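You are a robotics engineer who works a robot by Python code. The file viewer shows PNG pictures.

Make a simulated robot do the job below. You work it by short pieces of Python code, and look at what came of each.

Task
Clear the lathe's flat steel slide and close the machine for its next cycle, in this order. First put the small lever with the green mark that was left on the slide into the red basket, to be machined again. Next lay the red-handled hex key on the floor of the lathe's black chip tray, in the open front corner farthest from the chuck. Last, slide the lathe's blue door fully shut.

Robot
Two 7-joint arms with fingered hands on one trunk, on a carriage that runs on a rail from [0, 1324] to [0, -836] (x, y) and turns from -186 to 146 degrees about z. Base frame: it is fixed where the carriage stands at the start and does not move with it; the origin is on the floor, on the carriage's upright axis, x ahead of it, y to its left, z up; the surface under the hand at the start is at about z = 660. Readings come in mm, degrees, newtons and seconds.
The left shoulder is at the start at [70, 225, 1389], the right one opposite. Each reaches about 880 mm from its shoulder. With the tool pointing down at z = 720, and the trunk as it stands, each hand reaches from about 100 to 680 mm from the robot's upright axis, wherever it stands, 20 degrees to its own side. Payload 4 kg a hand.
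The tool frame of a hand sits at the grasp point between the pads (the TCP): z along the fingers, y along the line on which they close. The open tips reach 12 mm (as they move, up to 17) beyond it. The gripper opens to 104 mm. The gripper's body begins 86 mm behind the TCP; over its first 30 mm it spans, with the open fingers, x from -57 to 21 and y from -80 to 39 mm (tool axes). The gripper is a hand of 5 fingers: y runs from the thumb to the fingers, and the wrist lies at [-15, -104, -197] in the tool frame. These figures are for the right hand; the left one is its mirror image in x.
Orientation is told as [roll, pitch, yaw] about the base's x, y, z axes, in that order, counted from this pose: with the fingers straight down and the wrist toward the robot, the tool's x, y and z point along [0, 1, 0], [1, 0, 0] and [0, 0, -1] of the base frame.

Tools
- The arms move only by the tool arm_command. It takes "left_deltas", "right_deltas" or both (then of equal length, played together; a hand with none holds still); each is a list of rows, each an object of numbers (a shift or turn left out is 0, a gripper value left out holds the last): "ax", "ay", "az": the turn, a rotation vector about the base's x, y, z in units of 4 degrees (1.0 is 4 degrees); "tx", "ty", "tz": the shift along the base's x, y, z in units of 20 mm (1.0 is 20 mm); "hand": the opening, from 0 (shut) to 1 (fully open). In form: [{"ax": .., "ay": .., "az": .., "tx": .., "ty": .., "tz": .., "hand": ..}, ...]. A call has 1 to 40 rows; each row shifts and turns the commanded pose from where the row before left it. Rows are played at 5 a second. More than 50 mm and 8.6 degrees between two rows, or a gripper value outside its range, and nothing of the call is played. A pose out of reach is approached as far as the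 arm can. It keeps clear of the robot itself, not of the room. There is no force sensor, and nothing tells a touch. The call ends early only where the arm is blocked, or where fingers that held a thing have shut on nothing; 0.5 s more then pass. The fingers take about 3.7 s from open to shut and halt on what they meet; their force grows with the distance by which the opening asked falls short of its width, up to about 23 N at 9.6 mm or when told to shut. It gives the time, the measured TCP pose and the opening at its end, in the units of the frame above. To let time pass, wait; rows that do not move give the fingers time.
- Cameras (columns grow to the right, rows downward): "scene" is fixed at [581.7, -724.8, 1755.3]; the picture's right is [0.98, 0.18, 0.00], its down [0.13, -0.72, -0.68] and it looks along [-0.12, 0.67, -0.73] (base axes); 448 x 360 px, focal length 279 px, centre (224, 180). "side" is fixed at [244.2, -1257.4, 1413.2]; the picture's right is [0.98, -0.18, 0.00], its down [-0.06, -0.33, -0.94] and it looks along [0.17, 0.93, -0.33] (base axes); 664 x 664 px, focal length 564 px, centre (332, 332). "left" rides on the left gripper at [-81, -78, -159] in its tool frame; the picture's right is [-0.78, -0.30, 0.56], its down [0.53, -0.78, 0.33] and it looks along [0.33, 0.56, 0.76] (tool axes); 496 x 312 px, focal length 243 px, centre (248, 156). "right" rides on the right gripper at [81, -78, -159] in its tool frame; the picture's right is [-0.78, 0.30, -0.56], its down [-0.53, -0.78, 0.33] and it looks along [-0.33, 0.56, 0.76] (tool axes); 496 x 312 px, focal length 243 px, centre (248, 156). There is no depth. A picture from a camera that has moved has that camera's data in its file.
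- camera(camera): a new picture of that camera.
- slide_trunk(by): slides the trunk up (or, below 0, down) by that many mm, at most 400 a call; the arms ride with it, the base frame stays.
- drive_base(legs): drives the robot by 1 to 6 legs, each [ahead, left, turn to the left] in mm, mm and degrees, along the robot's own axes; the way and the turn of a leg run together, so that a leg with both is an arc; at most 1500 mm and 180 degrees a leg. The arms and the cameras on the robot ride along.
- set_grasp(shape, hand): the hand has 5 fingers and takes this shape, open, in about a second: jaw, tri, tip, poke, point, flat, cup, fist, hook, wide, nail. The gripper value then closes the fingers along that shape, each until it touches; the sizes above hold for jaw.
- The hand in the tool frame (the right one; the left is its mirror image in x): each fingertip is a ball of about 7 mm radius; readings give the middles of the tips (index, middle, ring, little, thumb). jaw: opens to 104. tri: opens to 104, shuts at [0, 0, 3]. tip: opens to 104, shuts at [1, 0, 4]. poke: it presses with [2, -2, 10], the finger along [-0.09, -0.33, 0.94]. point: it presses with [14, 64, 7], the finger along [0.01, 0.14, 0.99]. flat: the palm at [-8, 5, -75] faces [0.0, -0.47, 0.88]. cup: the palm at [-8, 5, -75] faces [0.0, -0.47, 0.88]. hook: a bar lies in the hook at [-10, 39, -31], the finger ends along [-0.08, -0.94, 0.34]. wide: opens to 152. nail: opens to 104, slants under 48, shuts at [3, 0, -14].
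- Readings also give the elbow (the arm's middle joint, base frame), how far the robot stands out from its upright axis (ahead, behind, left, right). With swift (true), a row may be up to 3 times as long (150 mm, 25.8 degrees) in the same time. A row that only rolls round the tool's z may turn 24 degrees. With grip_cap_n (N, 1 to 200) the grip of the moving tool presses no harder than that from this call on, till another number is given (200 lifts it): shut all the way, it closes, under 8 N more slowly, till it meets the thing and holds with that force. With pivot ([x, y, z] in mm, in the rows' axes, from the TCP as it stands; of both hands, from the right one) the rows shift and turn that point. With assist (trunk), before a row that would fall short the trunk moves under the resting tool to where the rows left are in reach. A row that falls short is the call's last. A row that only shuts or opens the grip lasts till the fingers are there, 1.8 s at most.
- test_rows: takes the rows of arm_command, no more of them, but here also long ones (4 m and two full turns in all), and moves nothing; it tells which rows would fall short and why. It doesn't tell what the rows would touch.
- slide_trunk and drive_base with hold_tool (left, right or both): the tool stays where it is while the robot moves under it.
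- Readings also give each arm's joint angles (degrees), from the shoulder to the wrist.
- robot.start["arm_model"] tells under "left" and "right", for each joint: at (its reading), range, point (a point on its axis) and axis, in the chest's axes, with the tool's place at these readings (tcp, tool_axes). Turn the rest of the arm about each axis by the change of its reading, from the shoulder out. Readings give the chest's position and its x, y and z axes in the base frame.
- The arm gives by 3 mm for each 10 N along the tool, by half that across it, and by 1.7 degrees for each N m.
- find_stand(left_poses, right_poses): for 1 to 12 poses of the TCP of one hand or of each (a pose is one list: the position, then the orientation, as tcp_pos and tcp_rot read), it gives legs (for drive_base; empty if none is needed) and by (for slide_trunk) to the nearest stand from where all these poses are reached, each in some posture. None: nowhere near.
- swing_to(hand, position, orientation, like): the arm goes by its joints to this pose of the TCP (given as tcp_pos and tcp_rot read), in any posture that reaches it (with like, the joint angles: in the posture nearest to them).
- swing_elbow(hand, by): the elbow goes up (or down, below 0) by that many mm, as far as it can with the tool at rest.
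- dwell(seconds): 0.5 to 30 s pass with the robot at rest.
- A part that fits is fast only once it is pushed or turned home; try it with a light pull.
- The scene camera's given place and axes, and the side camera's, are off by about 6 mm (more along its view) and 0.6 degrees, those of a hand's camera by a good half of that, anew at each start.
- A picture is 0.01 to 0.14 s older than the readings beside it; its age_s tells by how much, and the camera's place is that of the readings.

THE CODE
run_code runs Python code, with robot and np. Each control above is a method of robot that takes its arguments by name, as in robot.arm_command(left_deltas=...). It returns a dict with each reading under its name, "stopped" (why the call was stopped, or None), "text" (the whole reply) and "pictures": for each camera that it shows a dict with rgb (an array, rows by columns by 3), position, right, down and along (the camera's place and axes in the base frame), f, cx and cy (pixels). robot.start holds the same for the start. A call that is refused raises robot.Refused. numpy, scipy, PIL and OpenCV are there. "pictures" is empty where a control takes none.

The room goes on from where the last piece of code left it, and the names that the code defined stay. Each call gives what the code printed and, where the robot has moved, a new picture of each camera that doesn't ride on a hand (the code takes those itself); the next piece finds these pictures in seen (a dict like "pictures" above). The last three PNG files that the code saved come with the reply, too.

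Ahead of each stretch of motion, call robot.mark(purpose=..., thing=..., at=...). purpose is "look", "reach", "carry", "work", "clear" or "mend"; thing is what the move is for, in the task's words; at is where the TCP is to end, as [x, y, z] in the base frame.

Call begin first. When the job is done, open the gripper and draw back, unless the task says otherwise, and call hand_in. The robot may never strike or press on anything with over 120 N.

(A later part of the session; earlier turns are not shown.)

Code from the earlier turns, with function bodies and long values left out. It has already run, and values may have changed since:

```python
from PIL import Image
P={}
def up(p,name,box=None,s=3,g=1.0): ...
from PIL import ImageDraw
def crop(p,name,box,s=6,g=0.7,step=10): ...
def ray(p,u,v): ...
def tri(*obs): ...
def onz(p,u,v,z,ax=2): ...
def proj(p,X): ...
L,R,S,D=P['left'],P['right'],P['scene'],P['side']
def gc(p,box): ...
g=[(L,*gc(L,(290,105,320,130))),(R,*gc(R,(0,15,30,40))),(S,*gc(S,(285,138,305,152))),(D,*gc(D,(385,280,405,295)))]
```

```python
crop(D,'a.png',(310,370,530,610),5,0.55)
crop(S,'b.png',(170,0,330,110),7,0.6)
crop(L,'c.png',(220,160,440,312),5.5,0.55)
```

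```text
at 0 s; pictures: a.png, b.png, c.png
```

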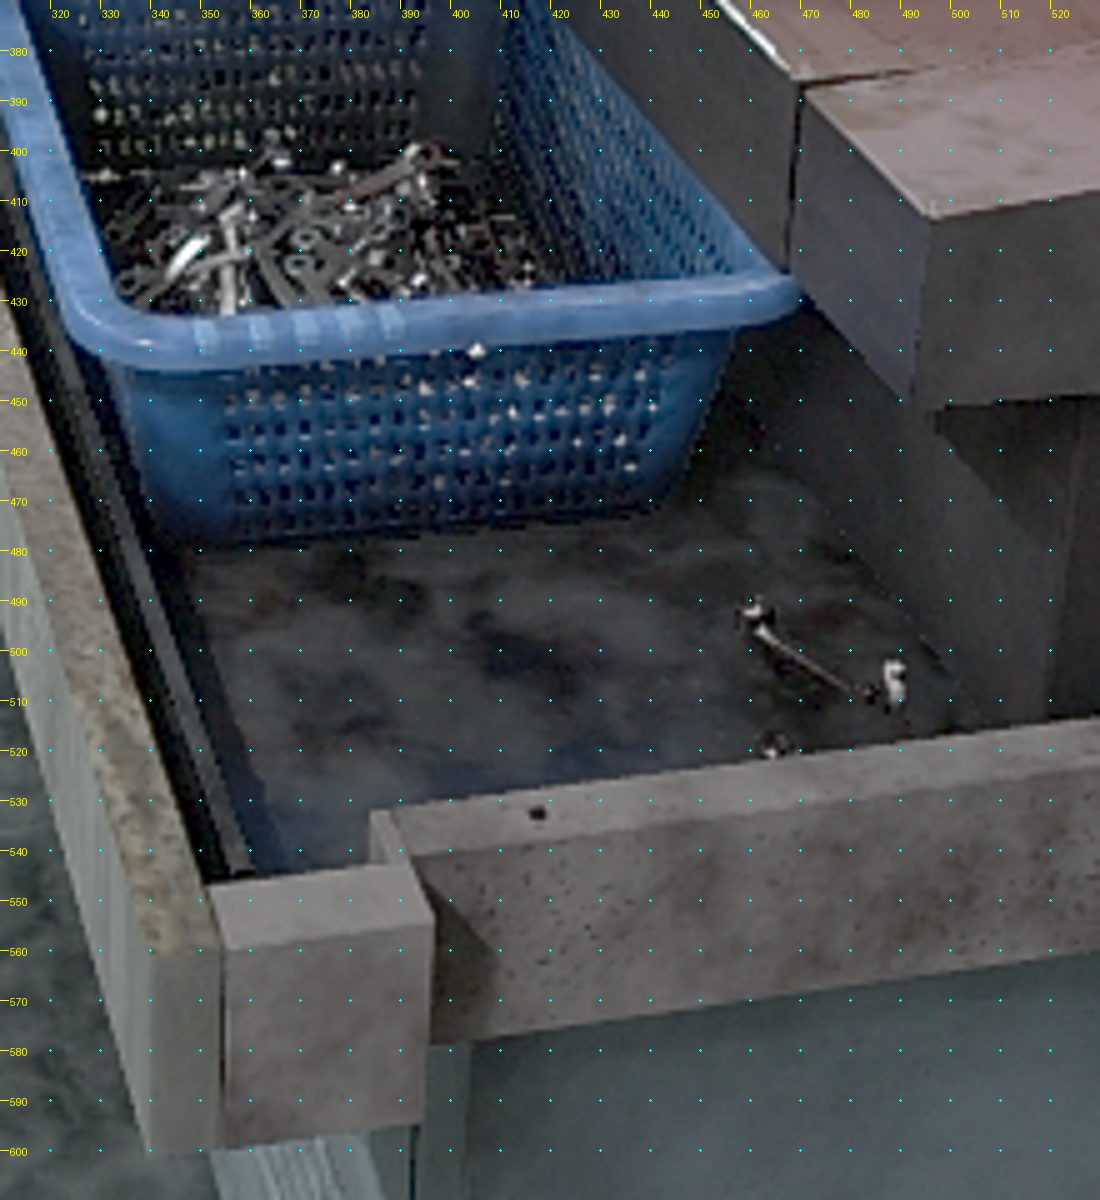

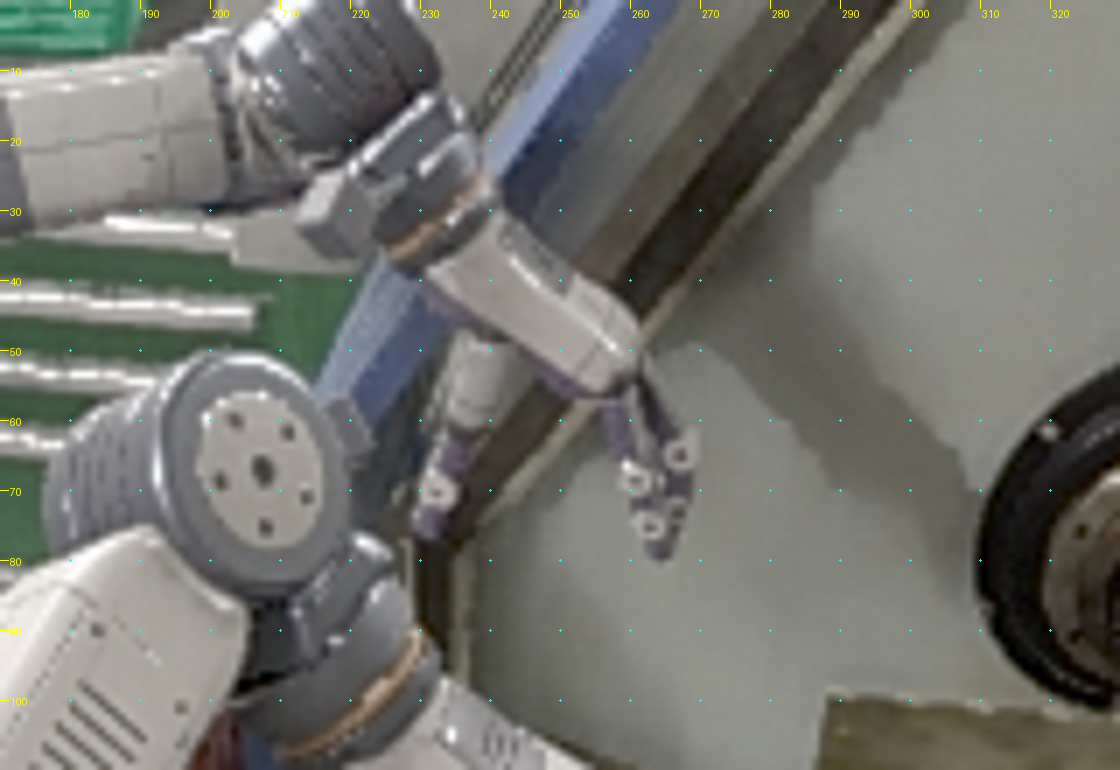

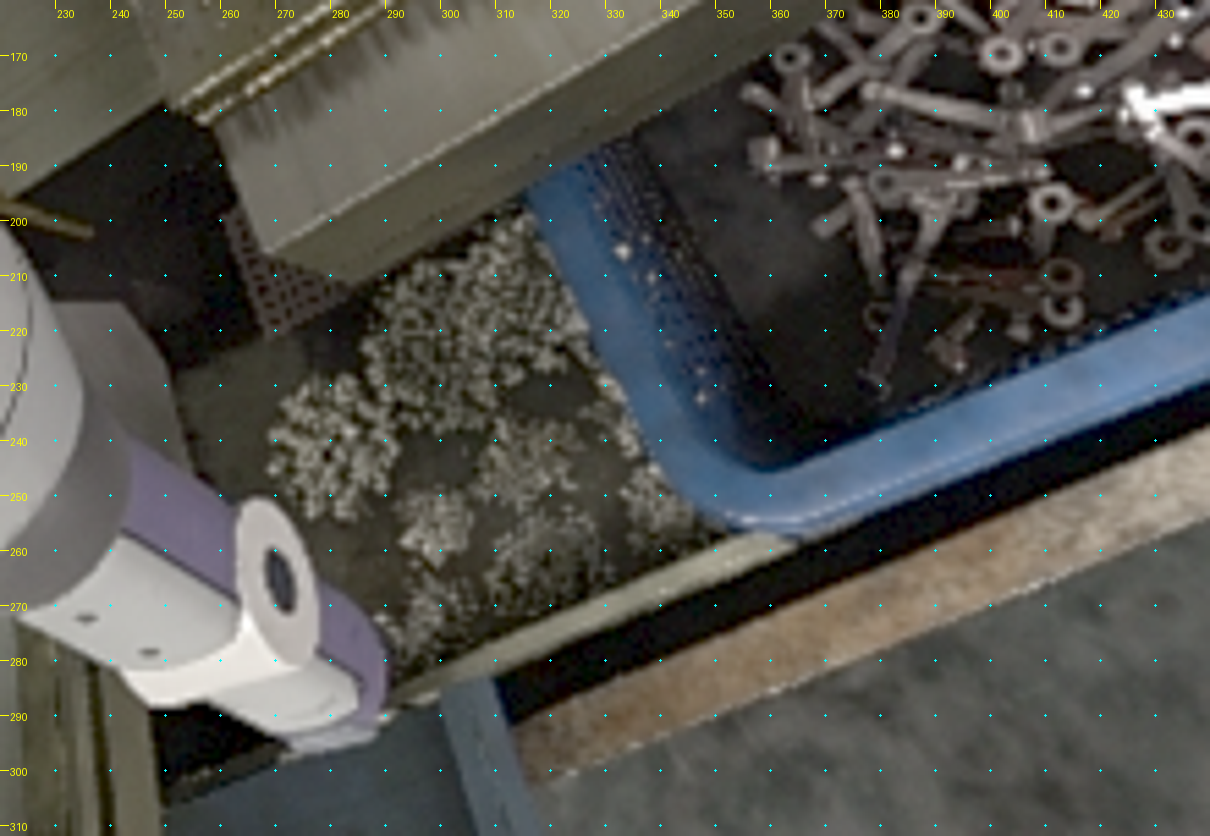

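```python
from scipy.optimize import least_squares
from scipy.spatial.transform import Rotation as Rot
np.set_printoptions(suppress=True,precision=2,linewidth=160)
PIC={'L0':('left',P['left']),'R0':('right',P['right']),'S':('scene',P['scene']),'D':('side',P['side'])}
CAMS=['left','right','scene','side']
CAL={c:np.zeros(6) for c in CAMS}
def cor(cam,p,cal=None):
    c=(cal or CAL)[cam]
    M=np.array([p['right'],p['down'],p['along']]).T
    M2=M@Rot.from_rotvec(np.radians(c[3:])).as_matrix()
    q=dict(p);q['position']=p['position']+M@c[:3];q['right'],q['down'],q['along']=M2.T
    return q
def pj(p,X):
    q=np.array(X,float)-p['position'];z=q@p['along']
    return np.array([p['cx']+p['f']*(q@p['right'])/z,p['cy']+p['f']*(q@p['down'])/z])
OBS={
'green':{'L0':(304.14,116.09),'R0':(15.23,26.89),'S':(296.3,144.95),'D':(395.3,288.4)},
'spot':{'L0':(340.2,104.7),'R0':(49.2,65.3)},
'spot2':{'L0':(381.3,56.3),'R0':(125.7,91)},
'spot3':{'L0':(319.7,77.5),'R0':(85.5,38),'S':(312,158.3)},
'yellow':{'L0':(387.3,86.2),'R0':(88.8,104)},
'corner':{'L0':(411.3,75.0),'R0':(108.5,120.0),'D':(395.3,309.5),'S':(280.3,175.7)},
'corner2':{'L0':(425.5,110.8),'R0':(73.2,147.8),'D':(369.8,319),'S':(263.3,175.7)},
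'corner3':{'L0':(268.5,206),'D':(343.2,286.7)},
'keytip':{'L0':(297.5,33.2),'R0':(142.5,7.3)},
'cover':{'S':(294.5,298.3),'D':(495.8,413.5),'R0':(266.3,200.3)},
'cover2':{'S':(294.8,261.2),'D':(469.8,387),'R0':(232,180)},
'hole':{'S':(238.5,321.5),'D':(417.6,532.6)},
'wallc':{'S':(221.7,313.7),'D':(384,532.3)},
'blk':{'S':(200.3,318.2),'D':(351.8,547)},
'blk2':{'S':(219.8,333),'D':(396.6,554.5)},
'railend':{'S':(208.6,313),'R0':(196.3,302.3)},
'ring1':{'S':(276.8,311.5),'R0':(205.5,214.7),'D':(464.5,521)},
'ring2':{'S':(291,317.5),'R0':(215.5,202.5)},
'ring3':{'S':(286.3,287.5),'R0':(185.5,194.5),'D':(461,493.3)},
'stripe':{'S':(229,246),'D':(351,435.8),'R0':(138.3,259.3)},
'doorc':{'S':(207,141.5),'D':(235.8,349.8)},
'doorin':{'S':(243.5,145),'D':(295.7,348.8),'L0':(301,285.3)},
'plate':{'S':(288.2,99.5),'D':(351.8,264.8)},
'thR':{'S':(221.3,143.2),'D':(335,213.3)},
'thL':{'S':(231.2,75)},
}
KNOWN={'thR':([459.1,-170.4,1270.6],1.0),'thL':([419,207.6,1265.8],1.0)}
PLANE=['spot','spot2','spot3','yellow']
def ba(verbose=True):
    global PT
    names=list(OBS);X0=[]
    for n in names:
        X0.append(KNOWN[n][0] if n in KNOWN else tri(*[(cor(*PIC[k]),*uv) for k,uv in OBS[n].items()])[0])
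    def f(x):
        cal={c:x[6*i:6*i+6] for i,c in enumerate(CAMS)};r=[]
        for c in CAMS:
            s=np.array([2,2,3,.25,.25,.25]) if c in('left','right') else np.array([4,4,7,.45,.45,.45])
            r+=list(cal[c]/s)
        pp={k:cor(c,p,cal) for k,(c,p) in PIC.items()}
        X=x[24:].reshape(-1,3)
        for n,Xi in zip(names,X):
            for k,uv in OBS[n].items(): r+=list((pj(pp[k],Xi)-uv)/0.5)
            if n in KNOWN: r+=list((Xi-KNOWN[n][0])/KNOWN[n][1])
        zs=np.array([X[names.index(n)][2] for n in PLANE]); r+=list((zs-zs.mean())/0.2)
        return np.array(r)
    s=least_squares(f,np.r_[np.concatenate([CAL[c] for c in CAMS]),np.ravel(X0)],loss='soft_l1',f_scale=1.5)
    for i,c in enumerate(CAMS): CAL[c]=s.x[6*i:6*i+6]; print(c,CAL[c])
    PT=dict(zip(names,s.x[24:].reshape(-1,3)))
    if verbose:
        for n in names: print(n,PT[n].round(1),{k:round(float(np.linalg.norm(pj(cor(*PIC[k]),PT[n])-uv)),1) for k,uv in OBS[n].items()})
ba()
C=lambda k:cor(*PIC[k])
```

```text
left [ 0.74  3.72 -0.5   0.06  0.02  0.51]
right [ 0.43  0.4   0.67 -0.15  0.1   0.23]
scene [ 1.    1.34  4.85 -0.62 -1.01 -0.35]
side [ 1.41  0.02 -2.49  0.28  0.21 -0.02]
green [ 691.2  159.  1024.5] {'L0': 0.3, 'R0': 0.3, 'S': 0.1, 'D': 0.2}
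spot [ 667.4   94.4 1022.2] {'L0': 0.2, 'R0': 0.1}
spot2 [ 704.    -7.2 1022.3] {'L0': 0.1, 'R0': 0.2}
spot3 [ 750.3   93.5 1022.3] {'L0': 0.0, 'R0': 0.1, 'S': 0.3}
yellow [ 645.4   19.4 1022.2] {'L0': 0.1, 'R0': 0.1}
corner [ 639.2  -16.6 1020.7] {'L0': 0.3, 'R0': 0.5, 'D': 0.3, 'S': 0.1}
corner2 [581.6  -0.1 994.9] {'L0': 1.6, 'R0': 0.3, 'D': 0.5, 'S': 0.8}
corner3 [580.7 313.8 994.8] {'L0': 0.0, 'D': 0.0}
keytip [ 897.5   72.8 1025.7] {'L0': 0.2, 'R0': 0.2}
cover [ 716.3 -404.6  932.9] {'S': 0.2, 'D': 0.3, 'R0': 0.3}
cover2 [ 713.8 -292.4  935.4] {'S': 0.2, 'D': 0.2, 'R0': 0.2}
hole [ 566.2 -436.8  716.6] {'S': 0.1, 'D': 0.0}
wallc [ 505.2 -423.3  715.8] {'S': 0.1, 'D': 0.1}
blk [ 436.8 -452.7  717.5] {'S': 0.4, 'D': 0.2}
blk2 [ 511.1 -483.8  715.3] {'S': 0.1, 'D': 0.0}
railend [ 456.7 -424.2  696. ] {'S': 0.1, 'R0': 0.1}
ring1 [ 697.2 -359.8  664.9] {'S': 0.7, 'R0': 0.2, 'D': 0.3}
ring2 [ 749.7 -374.   670.1] {'S': 0.1, 'R0': 0.1}
ring3 [ 727.4 -267.5  664.5] {'S': 0.4, 'R0': 0.6, 'D': 0.3}
stripe [ 490.3 -206.2  799.8] {'S': 0.2, 'D': 0.2, 'R0': 0.2}
doorc [260.8 379.6 794.1] {'S': 0.2, 'D': 0.1}
doorin [447.4 406.3 774.6] {'S': 1.2, 'D': 0.2, 'L0': 0.5}
plate [ 646.   490.9 1019.5] {'S': 0.2, 'D': 0.2}
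thR [ 459.8 -170.3 1271.1] {'S': 0.2, 'D': 0.2}
thL [ 418.8  207.5 1265.7] {'S': 0.2}
at 0 s; pictures: none, as the robot has not moved
```

```python
import cv2
def ortho(p,z,xr,yr,s,name,g=0.65,step=50):
    # up = +x, left=+y
    W=int((yr[1]-yr[0])*s);H=int((xr[1]-xr[0])*s)
    Y,X=np.meshgrid(yr[1]-(np.arange(W)+.5)/s,xr[1]-(np.arange(H)+.5)/s)
    q=np.stack([X,Y,np.full_like(X,z)],-1)-p['position'];d=q@p['along']
    u=p['cx']+p['f']*(q@p['right'])/d-.5;v=p['cy']+p['f']*(q@p['down'])/d-.5
    u[d<=0]=-10
    im=cv2.remap((255*(p['rgb']/255.)**g).astype(np.uint8),u.astype(np.float32),v.astype(np.float32),cv2.INTER_CUBIC)
    im=Image.fromarray(im);dr=ImageDraw.Draw(im)
    for x in range(int(np.ceil(xr[0]/step)*step),int(xr[1]),step):
        dr.text((0,(xr[1]-x)*s-5),f'x{x}',fill=(255,255,0))
        for y in range(int(np.ceil(yr[0]/step)*step),int(yr[1]),step):
            a,b=(yr[1]-y)*s,(xr[1]-x)*s;dr.line([(a-2,b),(a+2,b)],fill=(0,255,255));dr.line([(a,b-2),(a,b+2)],fill=(0,255,255))
            dr.text((a-10,0),f'y{y}',fill=(255,255,0))
    if name: im.save(name)
    return im
ortho(C('L0'),1026,(580,950),(-100,320),3,'a.png')
ortho(C('R0'),660,(380,800),(-520,-100),2.5,'b.png')
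Lc,Rc,Sc,Dc=C('L0'),C('R0'),C('S'),C('D')
print('key h1',tri((Lc,312.5,61),(Rc,104.5,26)),'h2',tri((Lc,341,30),(Rc,149.3,48.3)),'j',tri((Lc,324,45),(Rc,129.3,35.3)))
print('lever small',tri((Lc,300.2,107.5),(Rc,28.5,18.5)),'ring',tri((Lc,310.3,128.3),(Sc,287.3,142.3),(Dc,381.5,285.5)))
print('toolpost top front',tri((Sc,338,113),(Dc,437.3,231.7)),tri((Sc,359,114.5),(Dc,461.7,231)))
print('tslot plate corner bottom',onz(Rc,105.7,23.5,1022),'top',onz(Rc,105.7,15.3,onz(Rc,105.7,23.5,1022)[0],0))
print('basket rim corners',tri((Sc,297,173),(Dc,420,297),(Rc,131,87)),tri((Sc,295,224),(Dc,450,325),(Rc,226,155)),tri((Sc,404,240),(Dc,584,315),(Rc,268,69)),tri((Sc,390,185),(Dc,535,291),(Rc,201,11)))
print('basket ring',tri((Sc,317.3,218.3),(Rc,201.5,120.2)))
y=380
for n,uv in {'door knee':(230,237),'door top front':(343,56),'door top back':(467,59),'bar near':(216,268.5),'bar stand':(231,269.5),'door bottom in':(295.7,358)}.items(): print(n,onz(Dc,*uv,y,1))
crop(D,'c.png',(180,20,480,240),4,0.7)
```

```text
key h1 (array([ 789.2,   85.6, 1032.4]), [0.1, 0.1]) h2 (array([ 808.4,    9.4, 1033.6]), [0.7, 0.7]) j (array([ 808. ,   49.5, 1030.3]), [0.4, 0.4])
lever small (array([ 712.9,  156.4, 1028.7]), [0.8, 0.8]) ring (array([ 654. ,  160.1, 1033.1]), [0.7, 1.5, 1.2])
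toolpost top front (array([ 810.8,  185.3, 1169.8]), [0.7, 0.7]) (array([ 883.3,  191.3, 1168.6]), [0.7, 0.7])
tslot plate corner bottom [ 804.9   92.1 1022. ] top [ 804.9   94.2 1039.7]
basket rim corners (array([ 697.1,  -16.5, 1048.3]), [4.1, 1.8, 3.0]) (array([ 694.4, -220.7, 1041.1]), [5.3, 3.7, 3.0]) (array([ 993.8, -227.5, 1048.8]), [1.6, 2.5, 3.1]) (array([ 997.5,  -16.6, 1046.4]), [0.7, 2.9, 3.4])
basket ring (array([ 773.9, -151.1,  984.5]), [0.3, 0.3])
door knee [ 262.7  380.  1139.3]
door top front [ 589.1  380.  1615.7]
door top back [ 943.6  380.  1616.7]
bar near [ 217.6  380.  1049.4]
bar stand [ 260.2  380.  1044.7]
door bottom in [444.3 380.  753.5]
at 0 s; pictures: a.png, b.png, c.png
```

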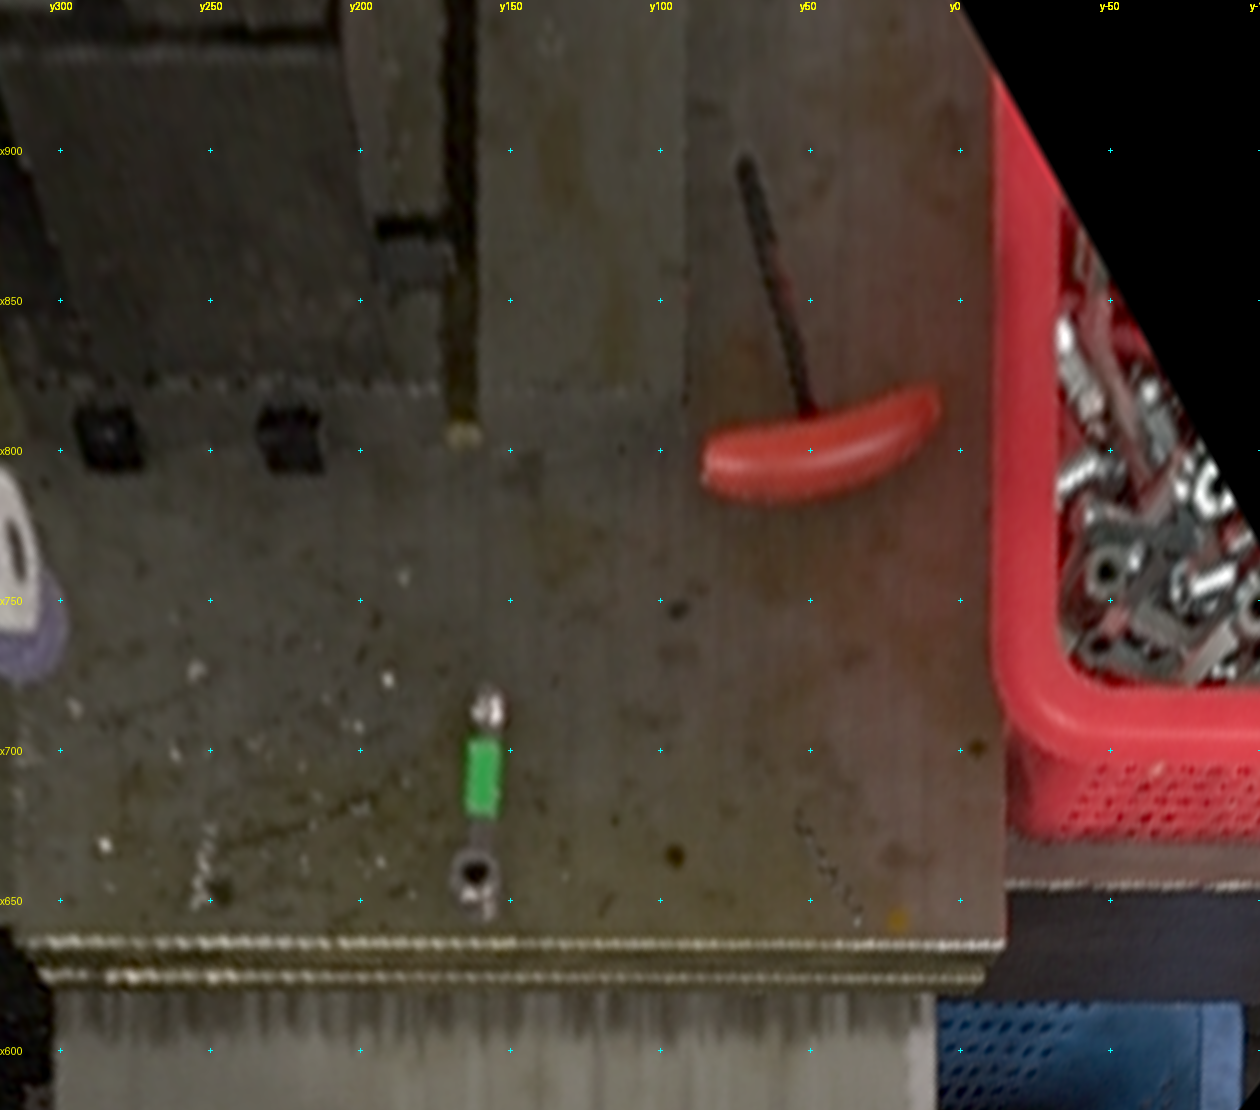

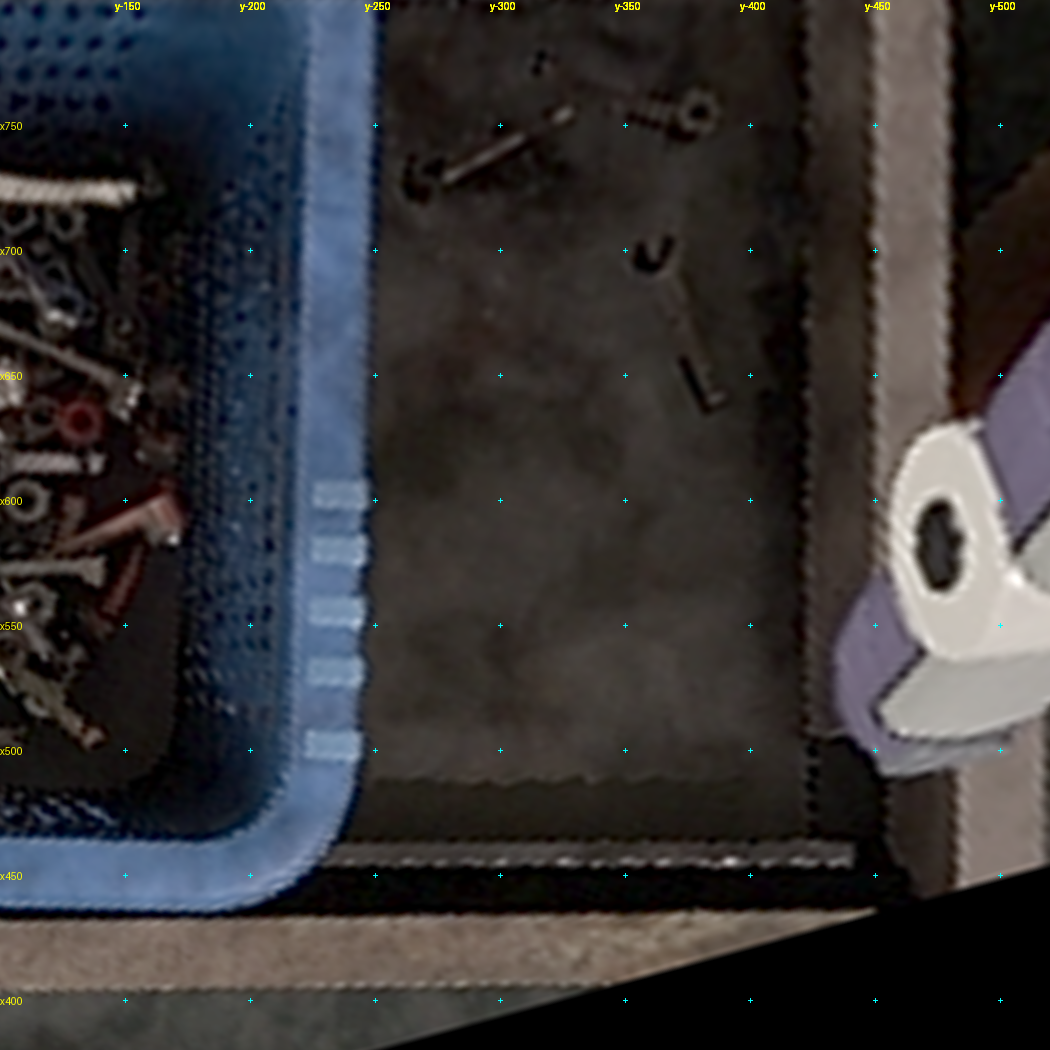

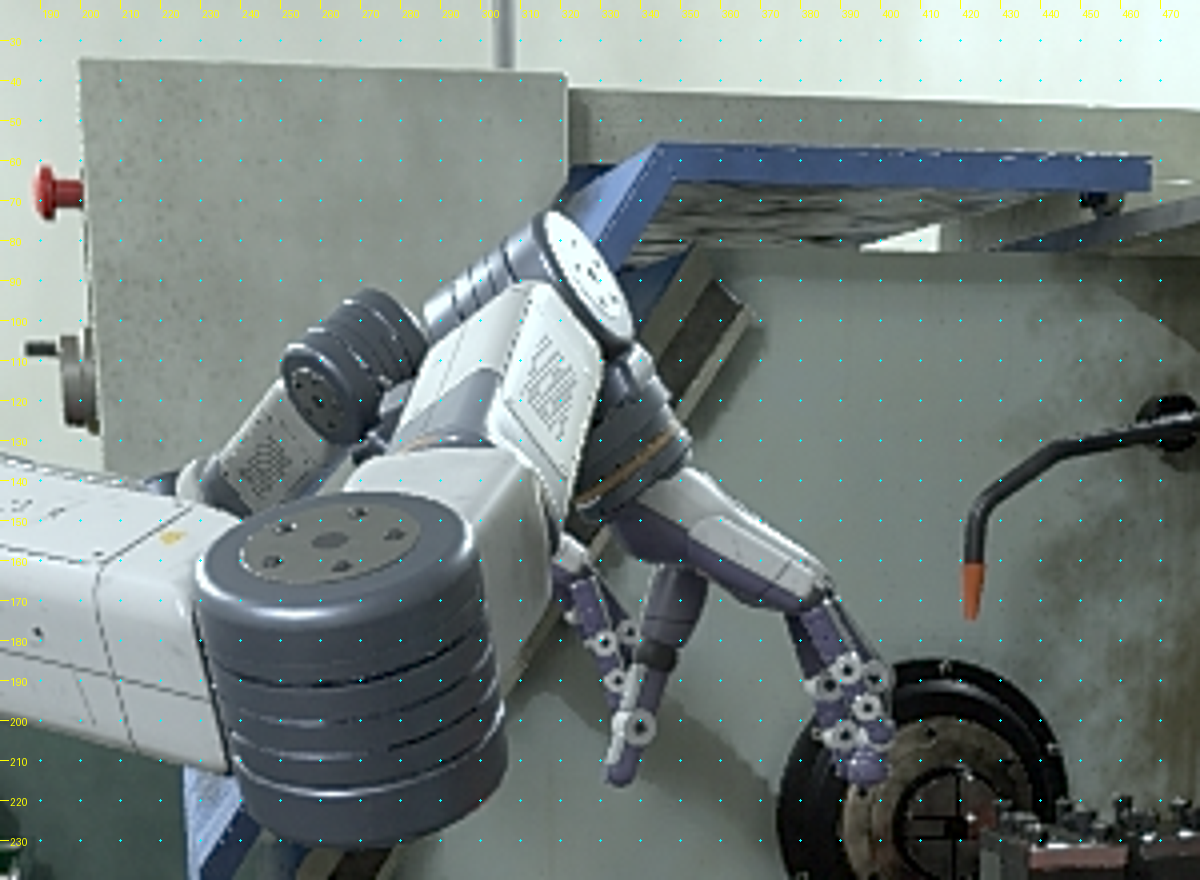

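```python
R0=np.array([[0,1,0],[1,0,0],[0,0,-1.]]).T
def Rm(rpy): return Rot.from_euler('xyz',rpy,degrees=True).as_matrix()@R0
def rpy(M): return Rot.from_matrix(M@R0.T).as_euler('xyz',degrees=True)
AM=robot.start['arm_model']
def fk(h,q):
    m=AM[h];Rr=np.eye(3);t=np.zeros(3);pts=[]
    for i in range(7):
        p=np.array(m['point'][i]);a=np.array(m['axis'][i]);a=a/np.linalg.norm(a)
        pts.append(Rr@p+t)
        Q=Rot.from_rotvec(a*np.radians(q[i]-m['at'][i])).as_matrix()
        t=Rr@(p-Q@p)+t;Rr=Rr@Q
    return Rr@np.array(m['tcp'])+t,Rr@np.array(m['tool_axes']).T,np.array(pts)
def Rz(a): return Rot.from_euler('z',a,degrees=True).as_matrix()
def ik(h,pos,M,stand,q0):
    y,hd,z=stand;B=Rz(hd);o=np.array([0,y,z])
    p=B.T@(np.array(pos)-o);Mm=B.T@M;rg=np.array(AM[h]['range']);q0=np.clip(q0,rg[:,0]+.1,rg[:,1]-.1)
    def f(q):
        t,Rr,_=fk(h,q);return np.r_[t-p,200*Rot.from_matrix(Rr@Mm.T).as_rotvec(),0.02*(q-q0)]
    s=least_squares(f,q0,bounds=(rg[:,0],rg[:,1]));pts=fk(h,s.x)[2]@B.T+o
    return s.x,np.linalg.norm(s.fun[:6]),pts
print('nozzle',tri((Lc,89,70.5),(Dc,422.7,174.5),(Sc,353,49)))
o,d1=ray(Dc,200,36);_,d2=ray(Dc,206,136);n=np.cross(d1,d2)
print('panel edge dirs',d1,d2)
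os_,ds=ray(Sc,203,37.5);print('panel corner',os_+ds*((o-os_)@n)/(ds@n))
for y in(700,800,900,1000,1100): print(y,onz(Dc,200,35,y,1),onz(Dc,188,68,y+50,1),onz(Dc,186,107,y+50,1),onz(Sc,203,37.5,y,1))
print('far post at door face',onz(Dc,228.3,245.3,261,0),'near',onz(Dc,231.5,269.5,261,0))
for z in (1030,1040,1045): print(z,onz(Dc,216,268.5,z),onz(Dc,216.5,253.5,z),onz(Dc,217,245,z))
print('rag bottom',tri((Dc,224,347.5),(Sc,202,134)))
print('chest',tri((Sc,20,45),(Dc,44,100)))
r=robot.find_stand(right_poses=[[682,159,1018,0,0,90],[795,35,1032,0,0,14],[780,-120,1020,0,0,45],[540,-350,670,0,0,10]]);print(r['text'])
for st in [(0,25,1290),(100,20,1290),(100,25,1290),(100,25,1330),(50,30,1330),(100,30,1389)]:
    print(st);q=np.array(AM['right']['at'])
    for pos,o_ in [([682,159,1100],[0,0,90]),([682,159,1018],[0,0,90]),([780,-120,1020],[0,0,30]),([795,35,1032],[0,0,14]),([540,-350,900],[0,0,10]),([540,-350,670],[0,0,10])]:
        q,e,pts=ik('right',pos,Rm(o_),st,q);print('  ',pos,q.round(),round(e,1),pts[3].round())
```

```text
nozzle (array([ 841. ,  406.9, 1304.5]), [0.3, 0.2, 0.5])
panel edge dirs [-0.02  0.99  0.14] [-0.02  1.   -0.  ]
panel corner [ 208.84  615.62 1226.25]
700 [ 211.3  700.  1702.1] [ 166.4  750.  1614.8] [ 151.  750. 1500.] [ 185.3  700.  1193.2]
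800 [ 209.6  800.  1716.8] [ 162.5  850.  1624.8] [ 146.3  850.  1504.3] [ 157.4  800.  1154. ]
900 [ 207.9  900.  1731.5] [ 158.6  950.  1634.8] [ 141.6  950.  1508.6] [ 129.5  900.  1114.8]
1000 [ 206.2 1000.  1746.2] [ 154.7 1050.  1644.8] [ 136.9 1050.  1512.8] [ 101.6 1000.  1075.6]
1100 [ 204.4 1100.  1760.9] [ 150.8 1150.  1654.8] [ 132.2 1150.  1517.1] [  73.7 1100.  1036.3]
far post at door face [ 261.  1017.5  999.7] near [ 261.   316.7 1058.9]
1030 [ 216.1  467.2 1030. ] [ 217.2  702.7 1030. ] [ 218.8  864.7 1030. ]
1040 [ 216.9  422.2 1040. ] [ 218.   651.6 1040. ] [ 219.5  809.4 1040. ]
1045 [ 217.3  399.7 1045. ] [ 218.3  626.1 1045. ] [ 219.8  781.7 1045. ]
rag bottom (array([220.9, 444.4, 783. ]), [4.8, 4.8])
chest (array([ -45.8, -132.3, 1471.4]), [0.3, 0.3])
legs: [[0.0, 0.0, 60.0]]
by: -200.0
(0, 25, 1290)
   [682, 159, 1100] [ 113.   34. -127.   91.  -90.   26. -172.] 80.6 [ 479. -222. 1394.]
   [682, 159, 1018] [ 110.   28. -140.   88.  -90.   11. -172.] 72.0 [ 486. -186. 1382.]
   [780, -120, 1020] [ 113.   55. -142.   76.  -74.   26. -170.] 0.0 [ 451. -336. 1357.]
   [795, 35, 1032] [ 111.   28. -147.   68.  -86.   30. -123.] 0.0 [ 485. -187. 1385.]
   [540, -350, 900] [  99.  112. -132.  113. -135.   29. -138.] 0.0 [ 195. -512. 1259.]
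   [540, -350, 670] [ -20.   57.  -22.   75. -164.   11. -125.] 0.1 [ 235. -450. 1105.]
(100, 20, 1290)
   [682, 159, 1100] [ 125.   33. -146.   99.  -90.   10. -172.] 91.7 [ 436. -167. 1444.]
   [682, 159, 1018] [ 115.   31. -147.   94.  -95.    5. -172.] 80.0 [ 459. -150. 1400.]
   [780, -120, 1020] [  97.   63. -114.   75.  -90.   36. -172.] 18.4 [ 404. -306. 1303.]
   [795, 35, 1032] [  98.   43. -115.   70. -103.   43. -136.] 0.0 [ 462. -204. 1316.]
   [540, -350, 900] [  84.  106. -121.   99. -102.   17. -169.] 0.0 [ 185. -425. 1287.]
   [540, -350, 670] [  41.   66. -121.   59.  -87.  -22. -160.] 0.0 [ 335. -340. 1167.]
(100, 25, 1290)
   [682, 159, 1100] [ 127.   41. -147.  102.  -92.   15. -172.] 88.2 [ 449. -176. 1436.]
   [682, 159, 1018] [ 116.   40. -147.   97.  -97.    9. -172.] 76.5 [ 472. -158. 1394.]
   [780, -120, 1020] [ 102.   71. -120.   79.  -90.   35. -172.] 17.3 [ 407. -307. 1307.]
   [795, 35, 1032] [ 101.   51. -120.   75. -105.   43. -133.] 0.0 [ 469. -209. 1325.]
   [540, -350, 900] [  69.  110. -113.   99.  -95.    9. -172.] 0.2 [ 209. -410. 1318.]
   [540, -350, 670] [  33.   69. -117.   59.  -85.  -26. -158.] 0.0 [ 352. -328. 1171.]
(100, 25, 1330)
   [682, 159, 1100] [ 122.   40. -147.  100.  -95.   12. -172.] 82.2 [ 461. -168. 1456.]
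   [682, 159, 1018] [ 111.   38. -147.   94. -100.    5. -172.] 71.8 [ 481. -148. 1411.]
   [780, -120, 1020] [  96.   69. -120.   76.  -90.   30. -172.] 16.8 [ 414. -300. 1335.]
   [795, 35, 1032] [  96.   50. -119.   74. -109.   39. -130.] 0.0 [ 473. -203. 1344.]
   [540, -350, 900] [  69.  105. -120.   94. -118.    2. -147.] 0.0 [ 238. -405. 1346.]
   [540, -350, 670] [  26.   61. -112.   46.  -92.  -27. -149.] 0.0 [ 346. -305. 1164.]
(50, 30, 1330)
   [682, 159, 1100] [ 122.   41. -147.   99.  -92.   13. -172.] 74.8 [ 482. -182. 1455.]
   [682, 159, 1018] [ 111.   39. -147.   93.  -96.    7. -172.] 65.0 [ 500. -160. 1411.]
   [780, -120, 1020] [  95.   73. -118.   78.  -89.   32. -172.] 3.9 [ 433. -330. 1332.]
   [795, 35, 1032] [  94.   53. -115.   76. -114.   43. -124.] 0.0 [ 493. -226. 1339.]
   [540, -350, 900] [  88.  114. -133.  102. -136.   12. -136.] 0.0 [ 220. -447. 1322.]
   [540, -350, 670] [  30.   63. -123.   57.  -69.  -32. -164.] 0.0 [ 387. -328. 1179.]
(100, 30, 1389)
   [682, 159, 1100] [ 115.   48. -147.   99. -101.   11. -172.] 72.1 [ 486. -162. 1475.]
   [682, 159, 1018] [ 104.   45. -147.   91. -105.    2. -172.] 62.8 [ 502. -136. 1432.]
   [780, -120, 1020] [  90.   74. -122.   75.  -90.   21. -172.] 16.4 [ 430. -284. 1378.]
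   [795, 35, 1032] [  88.   57. -117.   74. -116.   35. -125.] 0.0 [ 485. -196. 1374.]
   [540, -350, 900] [  84.  102. -147.   86.  -92.   -9. -170.] 0.1 [ 286. -381. 1379.]
   [540, -350, 670] [  11.   40. -135.    7.  -81.  -35. -119.] 6.6 [ 310. -223. 1123.]
at 0 s; pictures: scene, side
```

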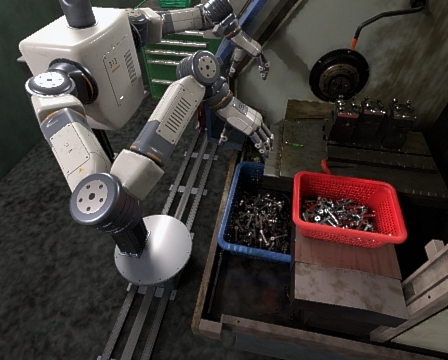

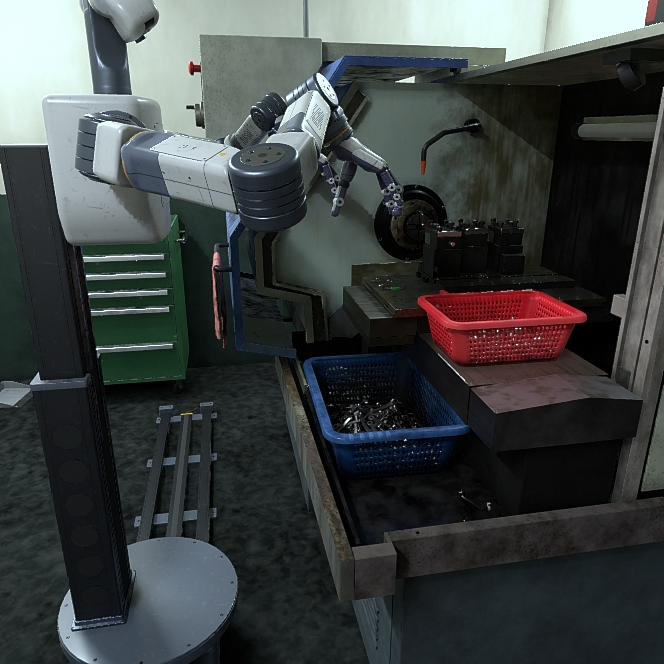

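```python
def segd(p,a,b):
    a,b=np.array(a,float),np.array(b,float);t=np.clip((p-a)@(b-a)/((b-a)@(b-a)),0,1);return np.linalg.norm(p-a-t*(b-a))
def doord(p,ye=382):
    pr=[(445,755),(261,794),(262,1139),(589,1616),(944,1617)]
    y=max(ye,p[1]);return min(segd(p,(a[0],y,a[1]),(b[0],y,b[1])) for a,b in zip(pr,pr[1:]))
def armclear(pts):
    return min(doord(a+(b-a)*t) for a,b in[(pts[1],pts[3]),(pts[3],pts[5])] for t in np.linspace(0,1,8))
LP=[([682,159,1100],[0,0,-92]),([682,159,1018],[0,0,-92]),([770,-100,1100],[0,0,-40]),([780,-110,1020],[0,0,-30]),([795,55,1100],[0,0,14]),([795,55,1032],[0,0,14]),([560,-330,1080],[0,0,0]),([540,-350,900],[0,0,0]),([540,-350,670],[0,0,0])]
print(robot.find_stand(left_poses=[a+b for a,b in LP])['text'])
for st in [(-150,-15,1290),(-150,-20,1270),(-200,-20,1270),(-180,-25,1290),(-200,-25,1330),(-200,-30,1389)]:
    print(st);q=np.array(AM['left']['at'])
    for pos,o_ in LP:
        q,e,pts=ik('left',pos,Rm(o_),st,q);print('  ',pos,q.round(),round(e,1),pts[3].round(),round(armclear(pts)))
```

```text
legs: [[0.0, 0.0, -60.0]]
by: -200.0
(-150, -15, 1290)
   [682, 159, 1100] [  66.   53.  -36.   51.   94. -103.  -81.] 0.0 [ 390.  253. 1220.] 142
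   [682, 159, 1018] [ 58.  52. -36.  49.  95. -96. -87.] 0.0 [ 381.  250. 1188.] 149
   [770, -100, 1100] [ 66.  29. -38.  65.  56. -77.  -7.] 0.0 [ 439.  126. 1182.] 277
   [780, -110, 1020] [ 60.  27. -40.  63.  47. -68.   4.] 0.0 [ 428.  115. 1147.] 288
   [795, 55, 1100] [ 63.  37. -35.  70.  29. -86.  38.] 0.0 [ 422.  173. 1177.] 236
   [795, 55, 1032] [ 56.  37. -35.  69.  28. -79.  41.] 0.0 [ 409.  175. 1149.] 236
   [560, -330, 1080] [  59.    1.  -53.   91.   14. -111.   66.] 0.0 [ 410.  -37. 1124.] 372
   [540, -350, 900] [ 45.   1. -64.  80.   4. -92.  75.] 0.0 [ 361.  -26. 1055.] 369
   [540, -350, 670] [ 39. -14. -72.  28.  -6. -51.  89.] 0.0 [ 301. -100. 1039.] 387
(-150, -20, 1270)
   [682, 159, 1100] [  63.   62.  -33.   56.   98. -104.  -78.] 0.0 [ 393.  260. 1207.] 141
   [682, 159, 1018] [ 53.  61. -33.  55. 100. -96. -84.] 0.0 [ 382.  262. 1178.] 143
   [770, -100, 1100] [ 65.  37. -35.  71.  58. -79.  -4.] 0.0 [ 452.  134. 1166.] 279
   [780, -110, 1020] [ 58.  35. -37.  70.  48. -71.   7.] 0.0 [ 440.  127. 1130.] 287
   [795, 55, 1100] [ 61.  45. -32.  75.  33. -89.  40.] 0.0 [ 433.  182. 1164.] 236
   [795, 55, 1032] [ 53.  45. -33.  75.  31. -82.  42.] 0.0 [ 418.  187. 1137.] 233
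   [560, -330, 1080] [  61.    7.  -52.   96.   18. -115.   69.] 0.0 [ 436.  -39. 1115.] 375
   [540, -350, 900] [ 46.   8. -63.  88.   7. -96.  78.] 0.0 [ 388.  -23. 1041.] 370
   [540, -350, 670] [ 37.  -2. -71.  47.  -3. -61.  89.] 0.0 [ 329.  -65. 1004.] 382
(-200, -20, 1270)
   [682, 159, 1100] [  67.   63.  -34.   46.   96. -108.  -87.] 0.0 [ 394.  212. 1219.] 182
   [682, 159, 1018] [  56.   62.  -34.   45.   98. -100.  -92.] 0.0 [ 385.  213. 1189.] 184
   [770, -100, 1100] [ 62.  42. -33.  72.  61. -80.  -8.] 0.0 [ 441.  115. 1166.] 298
   [780, -110, 1020] [ 55.  40. -34.  72.  52. -71.   3.] 0.0 [ 429.  108. 1130.] 307
   [795, 55, 1100] [ 59.  50. -30.  74.  36. -86.  36.] 0.0 [ 419.  158. 1168.] 251
   [795, 55, 1032] [ 51.  50. -30.  74.  35. -79.  38.] 0.0 [ 405.  163. 1142.] 248
   [560, -330, 1080] [  62.   17.  -54.  105.   25. -115.   73.] 0.0 [ 450.  -33. 1124.] 405
   [540, -350, 900] [ 47.  17. -66.  97.  12. -97.  81.] 0.0 [ 403.  -20. 1050.] 398
   [540, -350, 670] [ 36.   8. -75.  59.  -0. -64.  91.] 0.0 [344. -57. 999.] 415
(-180, -25, 1290)
   [682, 159, 1100] [  53.   72.  -31.   55.  105. -102.  -84.] 0.0 [ 387.  241. 1235.] 149
   [682, 159, 1018] [ 43.  70. -31.  53. 107. -93. -91.] 0.0 [ 381.  240. 1211.] 153
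   [770, -100, 1100] [ 57.  49. -31.  77.  63. -77.  -4.] 0.0 [ 447.  136. 1178.] 279
   [780, -110, 1020] [ 49.  46. -33.  76.  53. -68.   7.] 0.0 [ 436.  127. 1145.] 290
   [795, 55, 1100] [ 51.  57. -27.  79.  38. -85.  41.] 0.0 [ 423.  180. 1183.] 229
   [795, 55, 1032] [ 44.  57. -28.  78.  36. -77.  44.] 0.0 [ 410.  184. 1161.] 226
   [560, -330, 1080] [  59.   21.  -54.  106.   24. -115.   75.] 0.0 [ 459.  -30. 1131.] 399
   [540, -350, 900] [ 44.  19. -65.  96.  11. -96.  83.] 0.0 [ 411.  -17. 1062.] 393
   [540, -350, 670] [ 35.   8. -73.  55.  -2. -62.  94.] 0.0 [ 351.  -63. 1015.] 412
(-200, -25, 1330)
   [682, 159, 1100] [  49.   71.  -30.   50.  105. -100.  -91.] 0.0 [ 384.  221. 1264.] 164
   [682, 159, 1018] [ 41.  67. -30.  45. 105. -93. -98.] 0.0 [ 385.  211. 1237.] 177
   [770, -100, 1100] [ 50.  50. -27.  77.  62. -74.  -8.] 0.0 [ 433.  126. 1196.] 278
   [780, -110, 1020] [ 43.  46. -29.  74.  52. -65.   3.] 0.0 [ 422.  112. 1164.] 295
   [795, 55, 1100] [ 43.  56. -21.  78.  36. -80.  39.] 0.0 [ 409.  166. 1201.] 233
   [795, 55, 1032] [ 37.  55. -22.  76.  34. -72.  41.] 0.0 [ 397.  165. 1179.] 235
   [560, -330, 1080] [  46.   19.  -45.  109.   12. -114.   66.] 0.0 [ 422.  -41. 1114.] 416
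   [540, -350, 900] [ 33.  18. -55.  95.   1. -91.  76.] 0.0 [ 366.  -24. 1060.] 407
   [540, -350, 670] [ 29.   5. -62.  47. -12. -54.  91.] 0.0 [ 319.  -89. 1036.] 439
(-200, -30, 1389)
   [682, 159, 1100] [ 36.  80. -39.  50. 123. -87. -99.] 0.0 [ 386.  222. 1341.] 157
   [682, 159, 1018] [  33.   73.  -41.   41.  122.  -84. -107.] 0.0 [ 398.  200. 1301.] 183
   [770, -100, 1100] [ 41.  61. -34.  79.  70. -59.  -5.] 0.0 [ 430.  150. 1270.] 241
   [780, -110, 1020] [ 37.  55. -36.  74.  58. -52.   7.] 0.0 [ 427.  127. 1236.] 268
   [795, 55, 1100] [ 33.  69. -29.  80.  45. -67.  49.] 0.0 [ 404.  189. 1289.] 195
   [795, 55, 1032] [ 29.  65. -31.  75.  41. -59.  52.] 0.0 [ 401.  180. 1264.] 207
   [560, -330, 1080] [  42.   29.  -50.  110.   15. -106.   76.] 0.0 [ 434.  -13. 1172.] 404
   [540, -350, 900] [ 31.  24. -60.  91.   2. -84.  85.] 0.0 [ 384.  -20. 1122.] 408
   [540, -350, 670] [ 31.  -0. -68.  24. -13. -40. 104.] 0.1 [ 322. -149. 1103.] 471
at 0 s; pictures: scene, side
```

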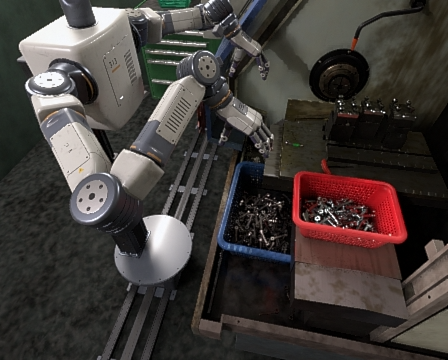

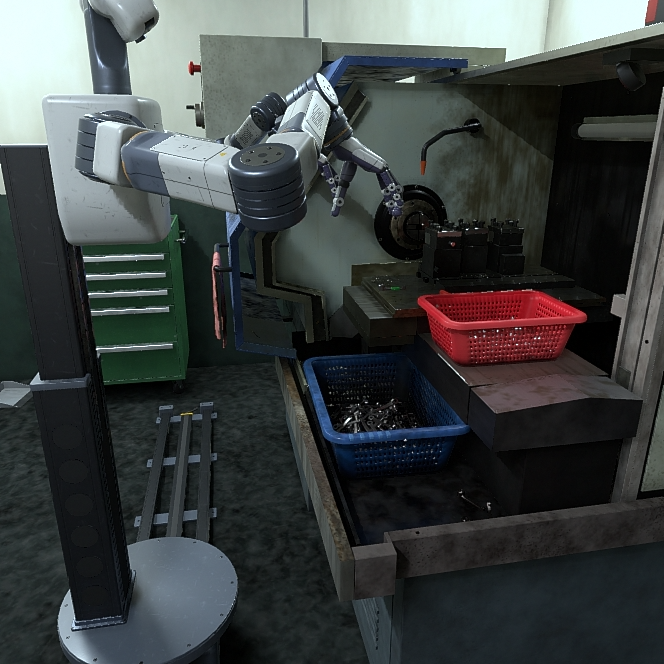

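```python
def show(r,h='left'):
    global ST
    ST=r
    print('stopped',r['stopped'],'t',r['clock'],'|',*[f"{k}={r[h+'_'+k]}" for k in('tcp_pos','tcp_rot','width','fingertips','joint angles','elbow')],'base',r['robot x, y, heading'],'chest',r['chest position'])
def snap(cam,key):
    p=robot.camera(camera=cam)['pictures'][cam];PIC[key]=(cam,p);return C(key)
robot.mark(purpose='reach',thing='small lever with the green mark',at=[682,159,1020])
r=robot.drive_base(legs=[[0,-200,0],[0,0,-25]]);show(r)
snap('scene','S1');snap('side','D1');snap('left','L1');snap('right','R1')
r=robot.slide_trunk(by=-70);show(r)
r=robot.set_grasp(shape='nail',hand='left');show(r);show(r,'right')
snap('scene','S2');snap('side','D2');snap('left','L2')
crop(C('S2'),'a.png',(160,0,300,160),7,0.6)
crop(C('D1'),'b.png',(170,20,400,380),3.4,0.7,20)
up(C('L2'),'c.png',None,2.5,0.7)
```

```text
stopped None t 3.3 | tcp_pos=[520.3, -200.9, 1267.2] tcp_rot=[0.0, 0.0, -24.6] width=103.3 fingertips=[[-5.6, 57.6, 3.2], [10.8, 59.0, 2.8], [28.3, 60.6, -0.2], [42.9, 57.7, -19.5], [0.4, -58.9, 1.7]] joint angles=[75.4, 57.1, -57.2, 130.6, 62.2, -96.5, 64.0] elbow=[451.1, 154.2, 1348.3] base [-2.6, -188.9, -24.5] chest [0.8, -191.2, 1388.2]
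stopped None t 4.7 | tcp_pos=[520.6, -200.0, 1197.9] tcp_rot=[0.0, 0.0, -24.6] width=103.3 fingertips=[[-5.6, 57.6, 3.2], [10.8, 59.0, 2.8], [28.3, 60.6, -0.2], [42.9, 57.7, -19.5], [0.4, -58.9, 1.7]] joint angles=[75.6, 57.0, -57.1, 130.5, 62.4, -96.6, 64.0] elbow=[450.3, 155.3, 1275.8] base [-2.6, -188.9, -24.5] chest [1.0, -190.2, 1318.7]
stopped None t 5.6 | tcp_pos=[520.4, -199.9, 1197.4] tcp_rot=[0.0, 0.0, -24.6] width=97.7 fingertips=[[-0.2, 58.2, 2.2], [9.4, -3.3, -43.3], [25.5, -7.1, -49.0], [37.2, -9.8, -55.3], [0.4, -58.9, 1.7]] joint angles=[75.5, 57.0, -57.1, 130.6, 62.3, -96.6, 64.0] elbow=[450.3, 155.3, 1275.8] base [-2.6, -188.9, -24.5] chest [0.9, -190.3, 1318.8]
stopped None t 5.6 | tcp_pos=[401.5, -561.2, 1201.2] tcp_rot=[0.0, 0.0, -24.6] width=103.6 fingertips=[[6.4, 58.7, 3.4], [-10.6, 59.3, 4.3], [-27.4, 59.4, 0.8], [-43.4, 57.4, -18.2], [-0.1, -59.0, 2.0]] joint angles=[77.2, 47.0, -59.1, 121.7, -121.7, 98.5, -116.8] elbow=[90.2, -738.7, 1274.2] base [-2.6, -188.9, -24.5] chest [0.9, -190.3, 1318.8]
at 6 s; pictures: scene, side, a.png, b.png, c.png
```

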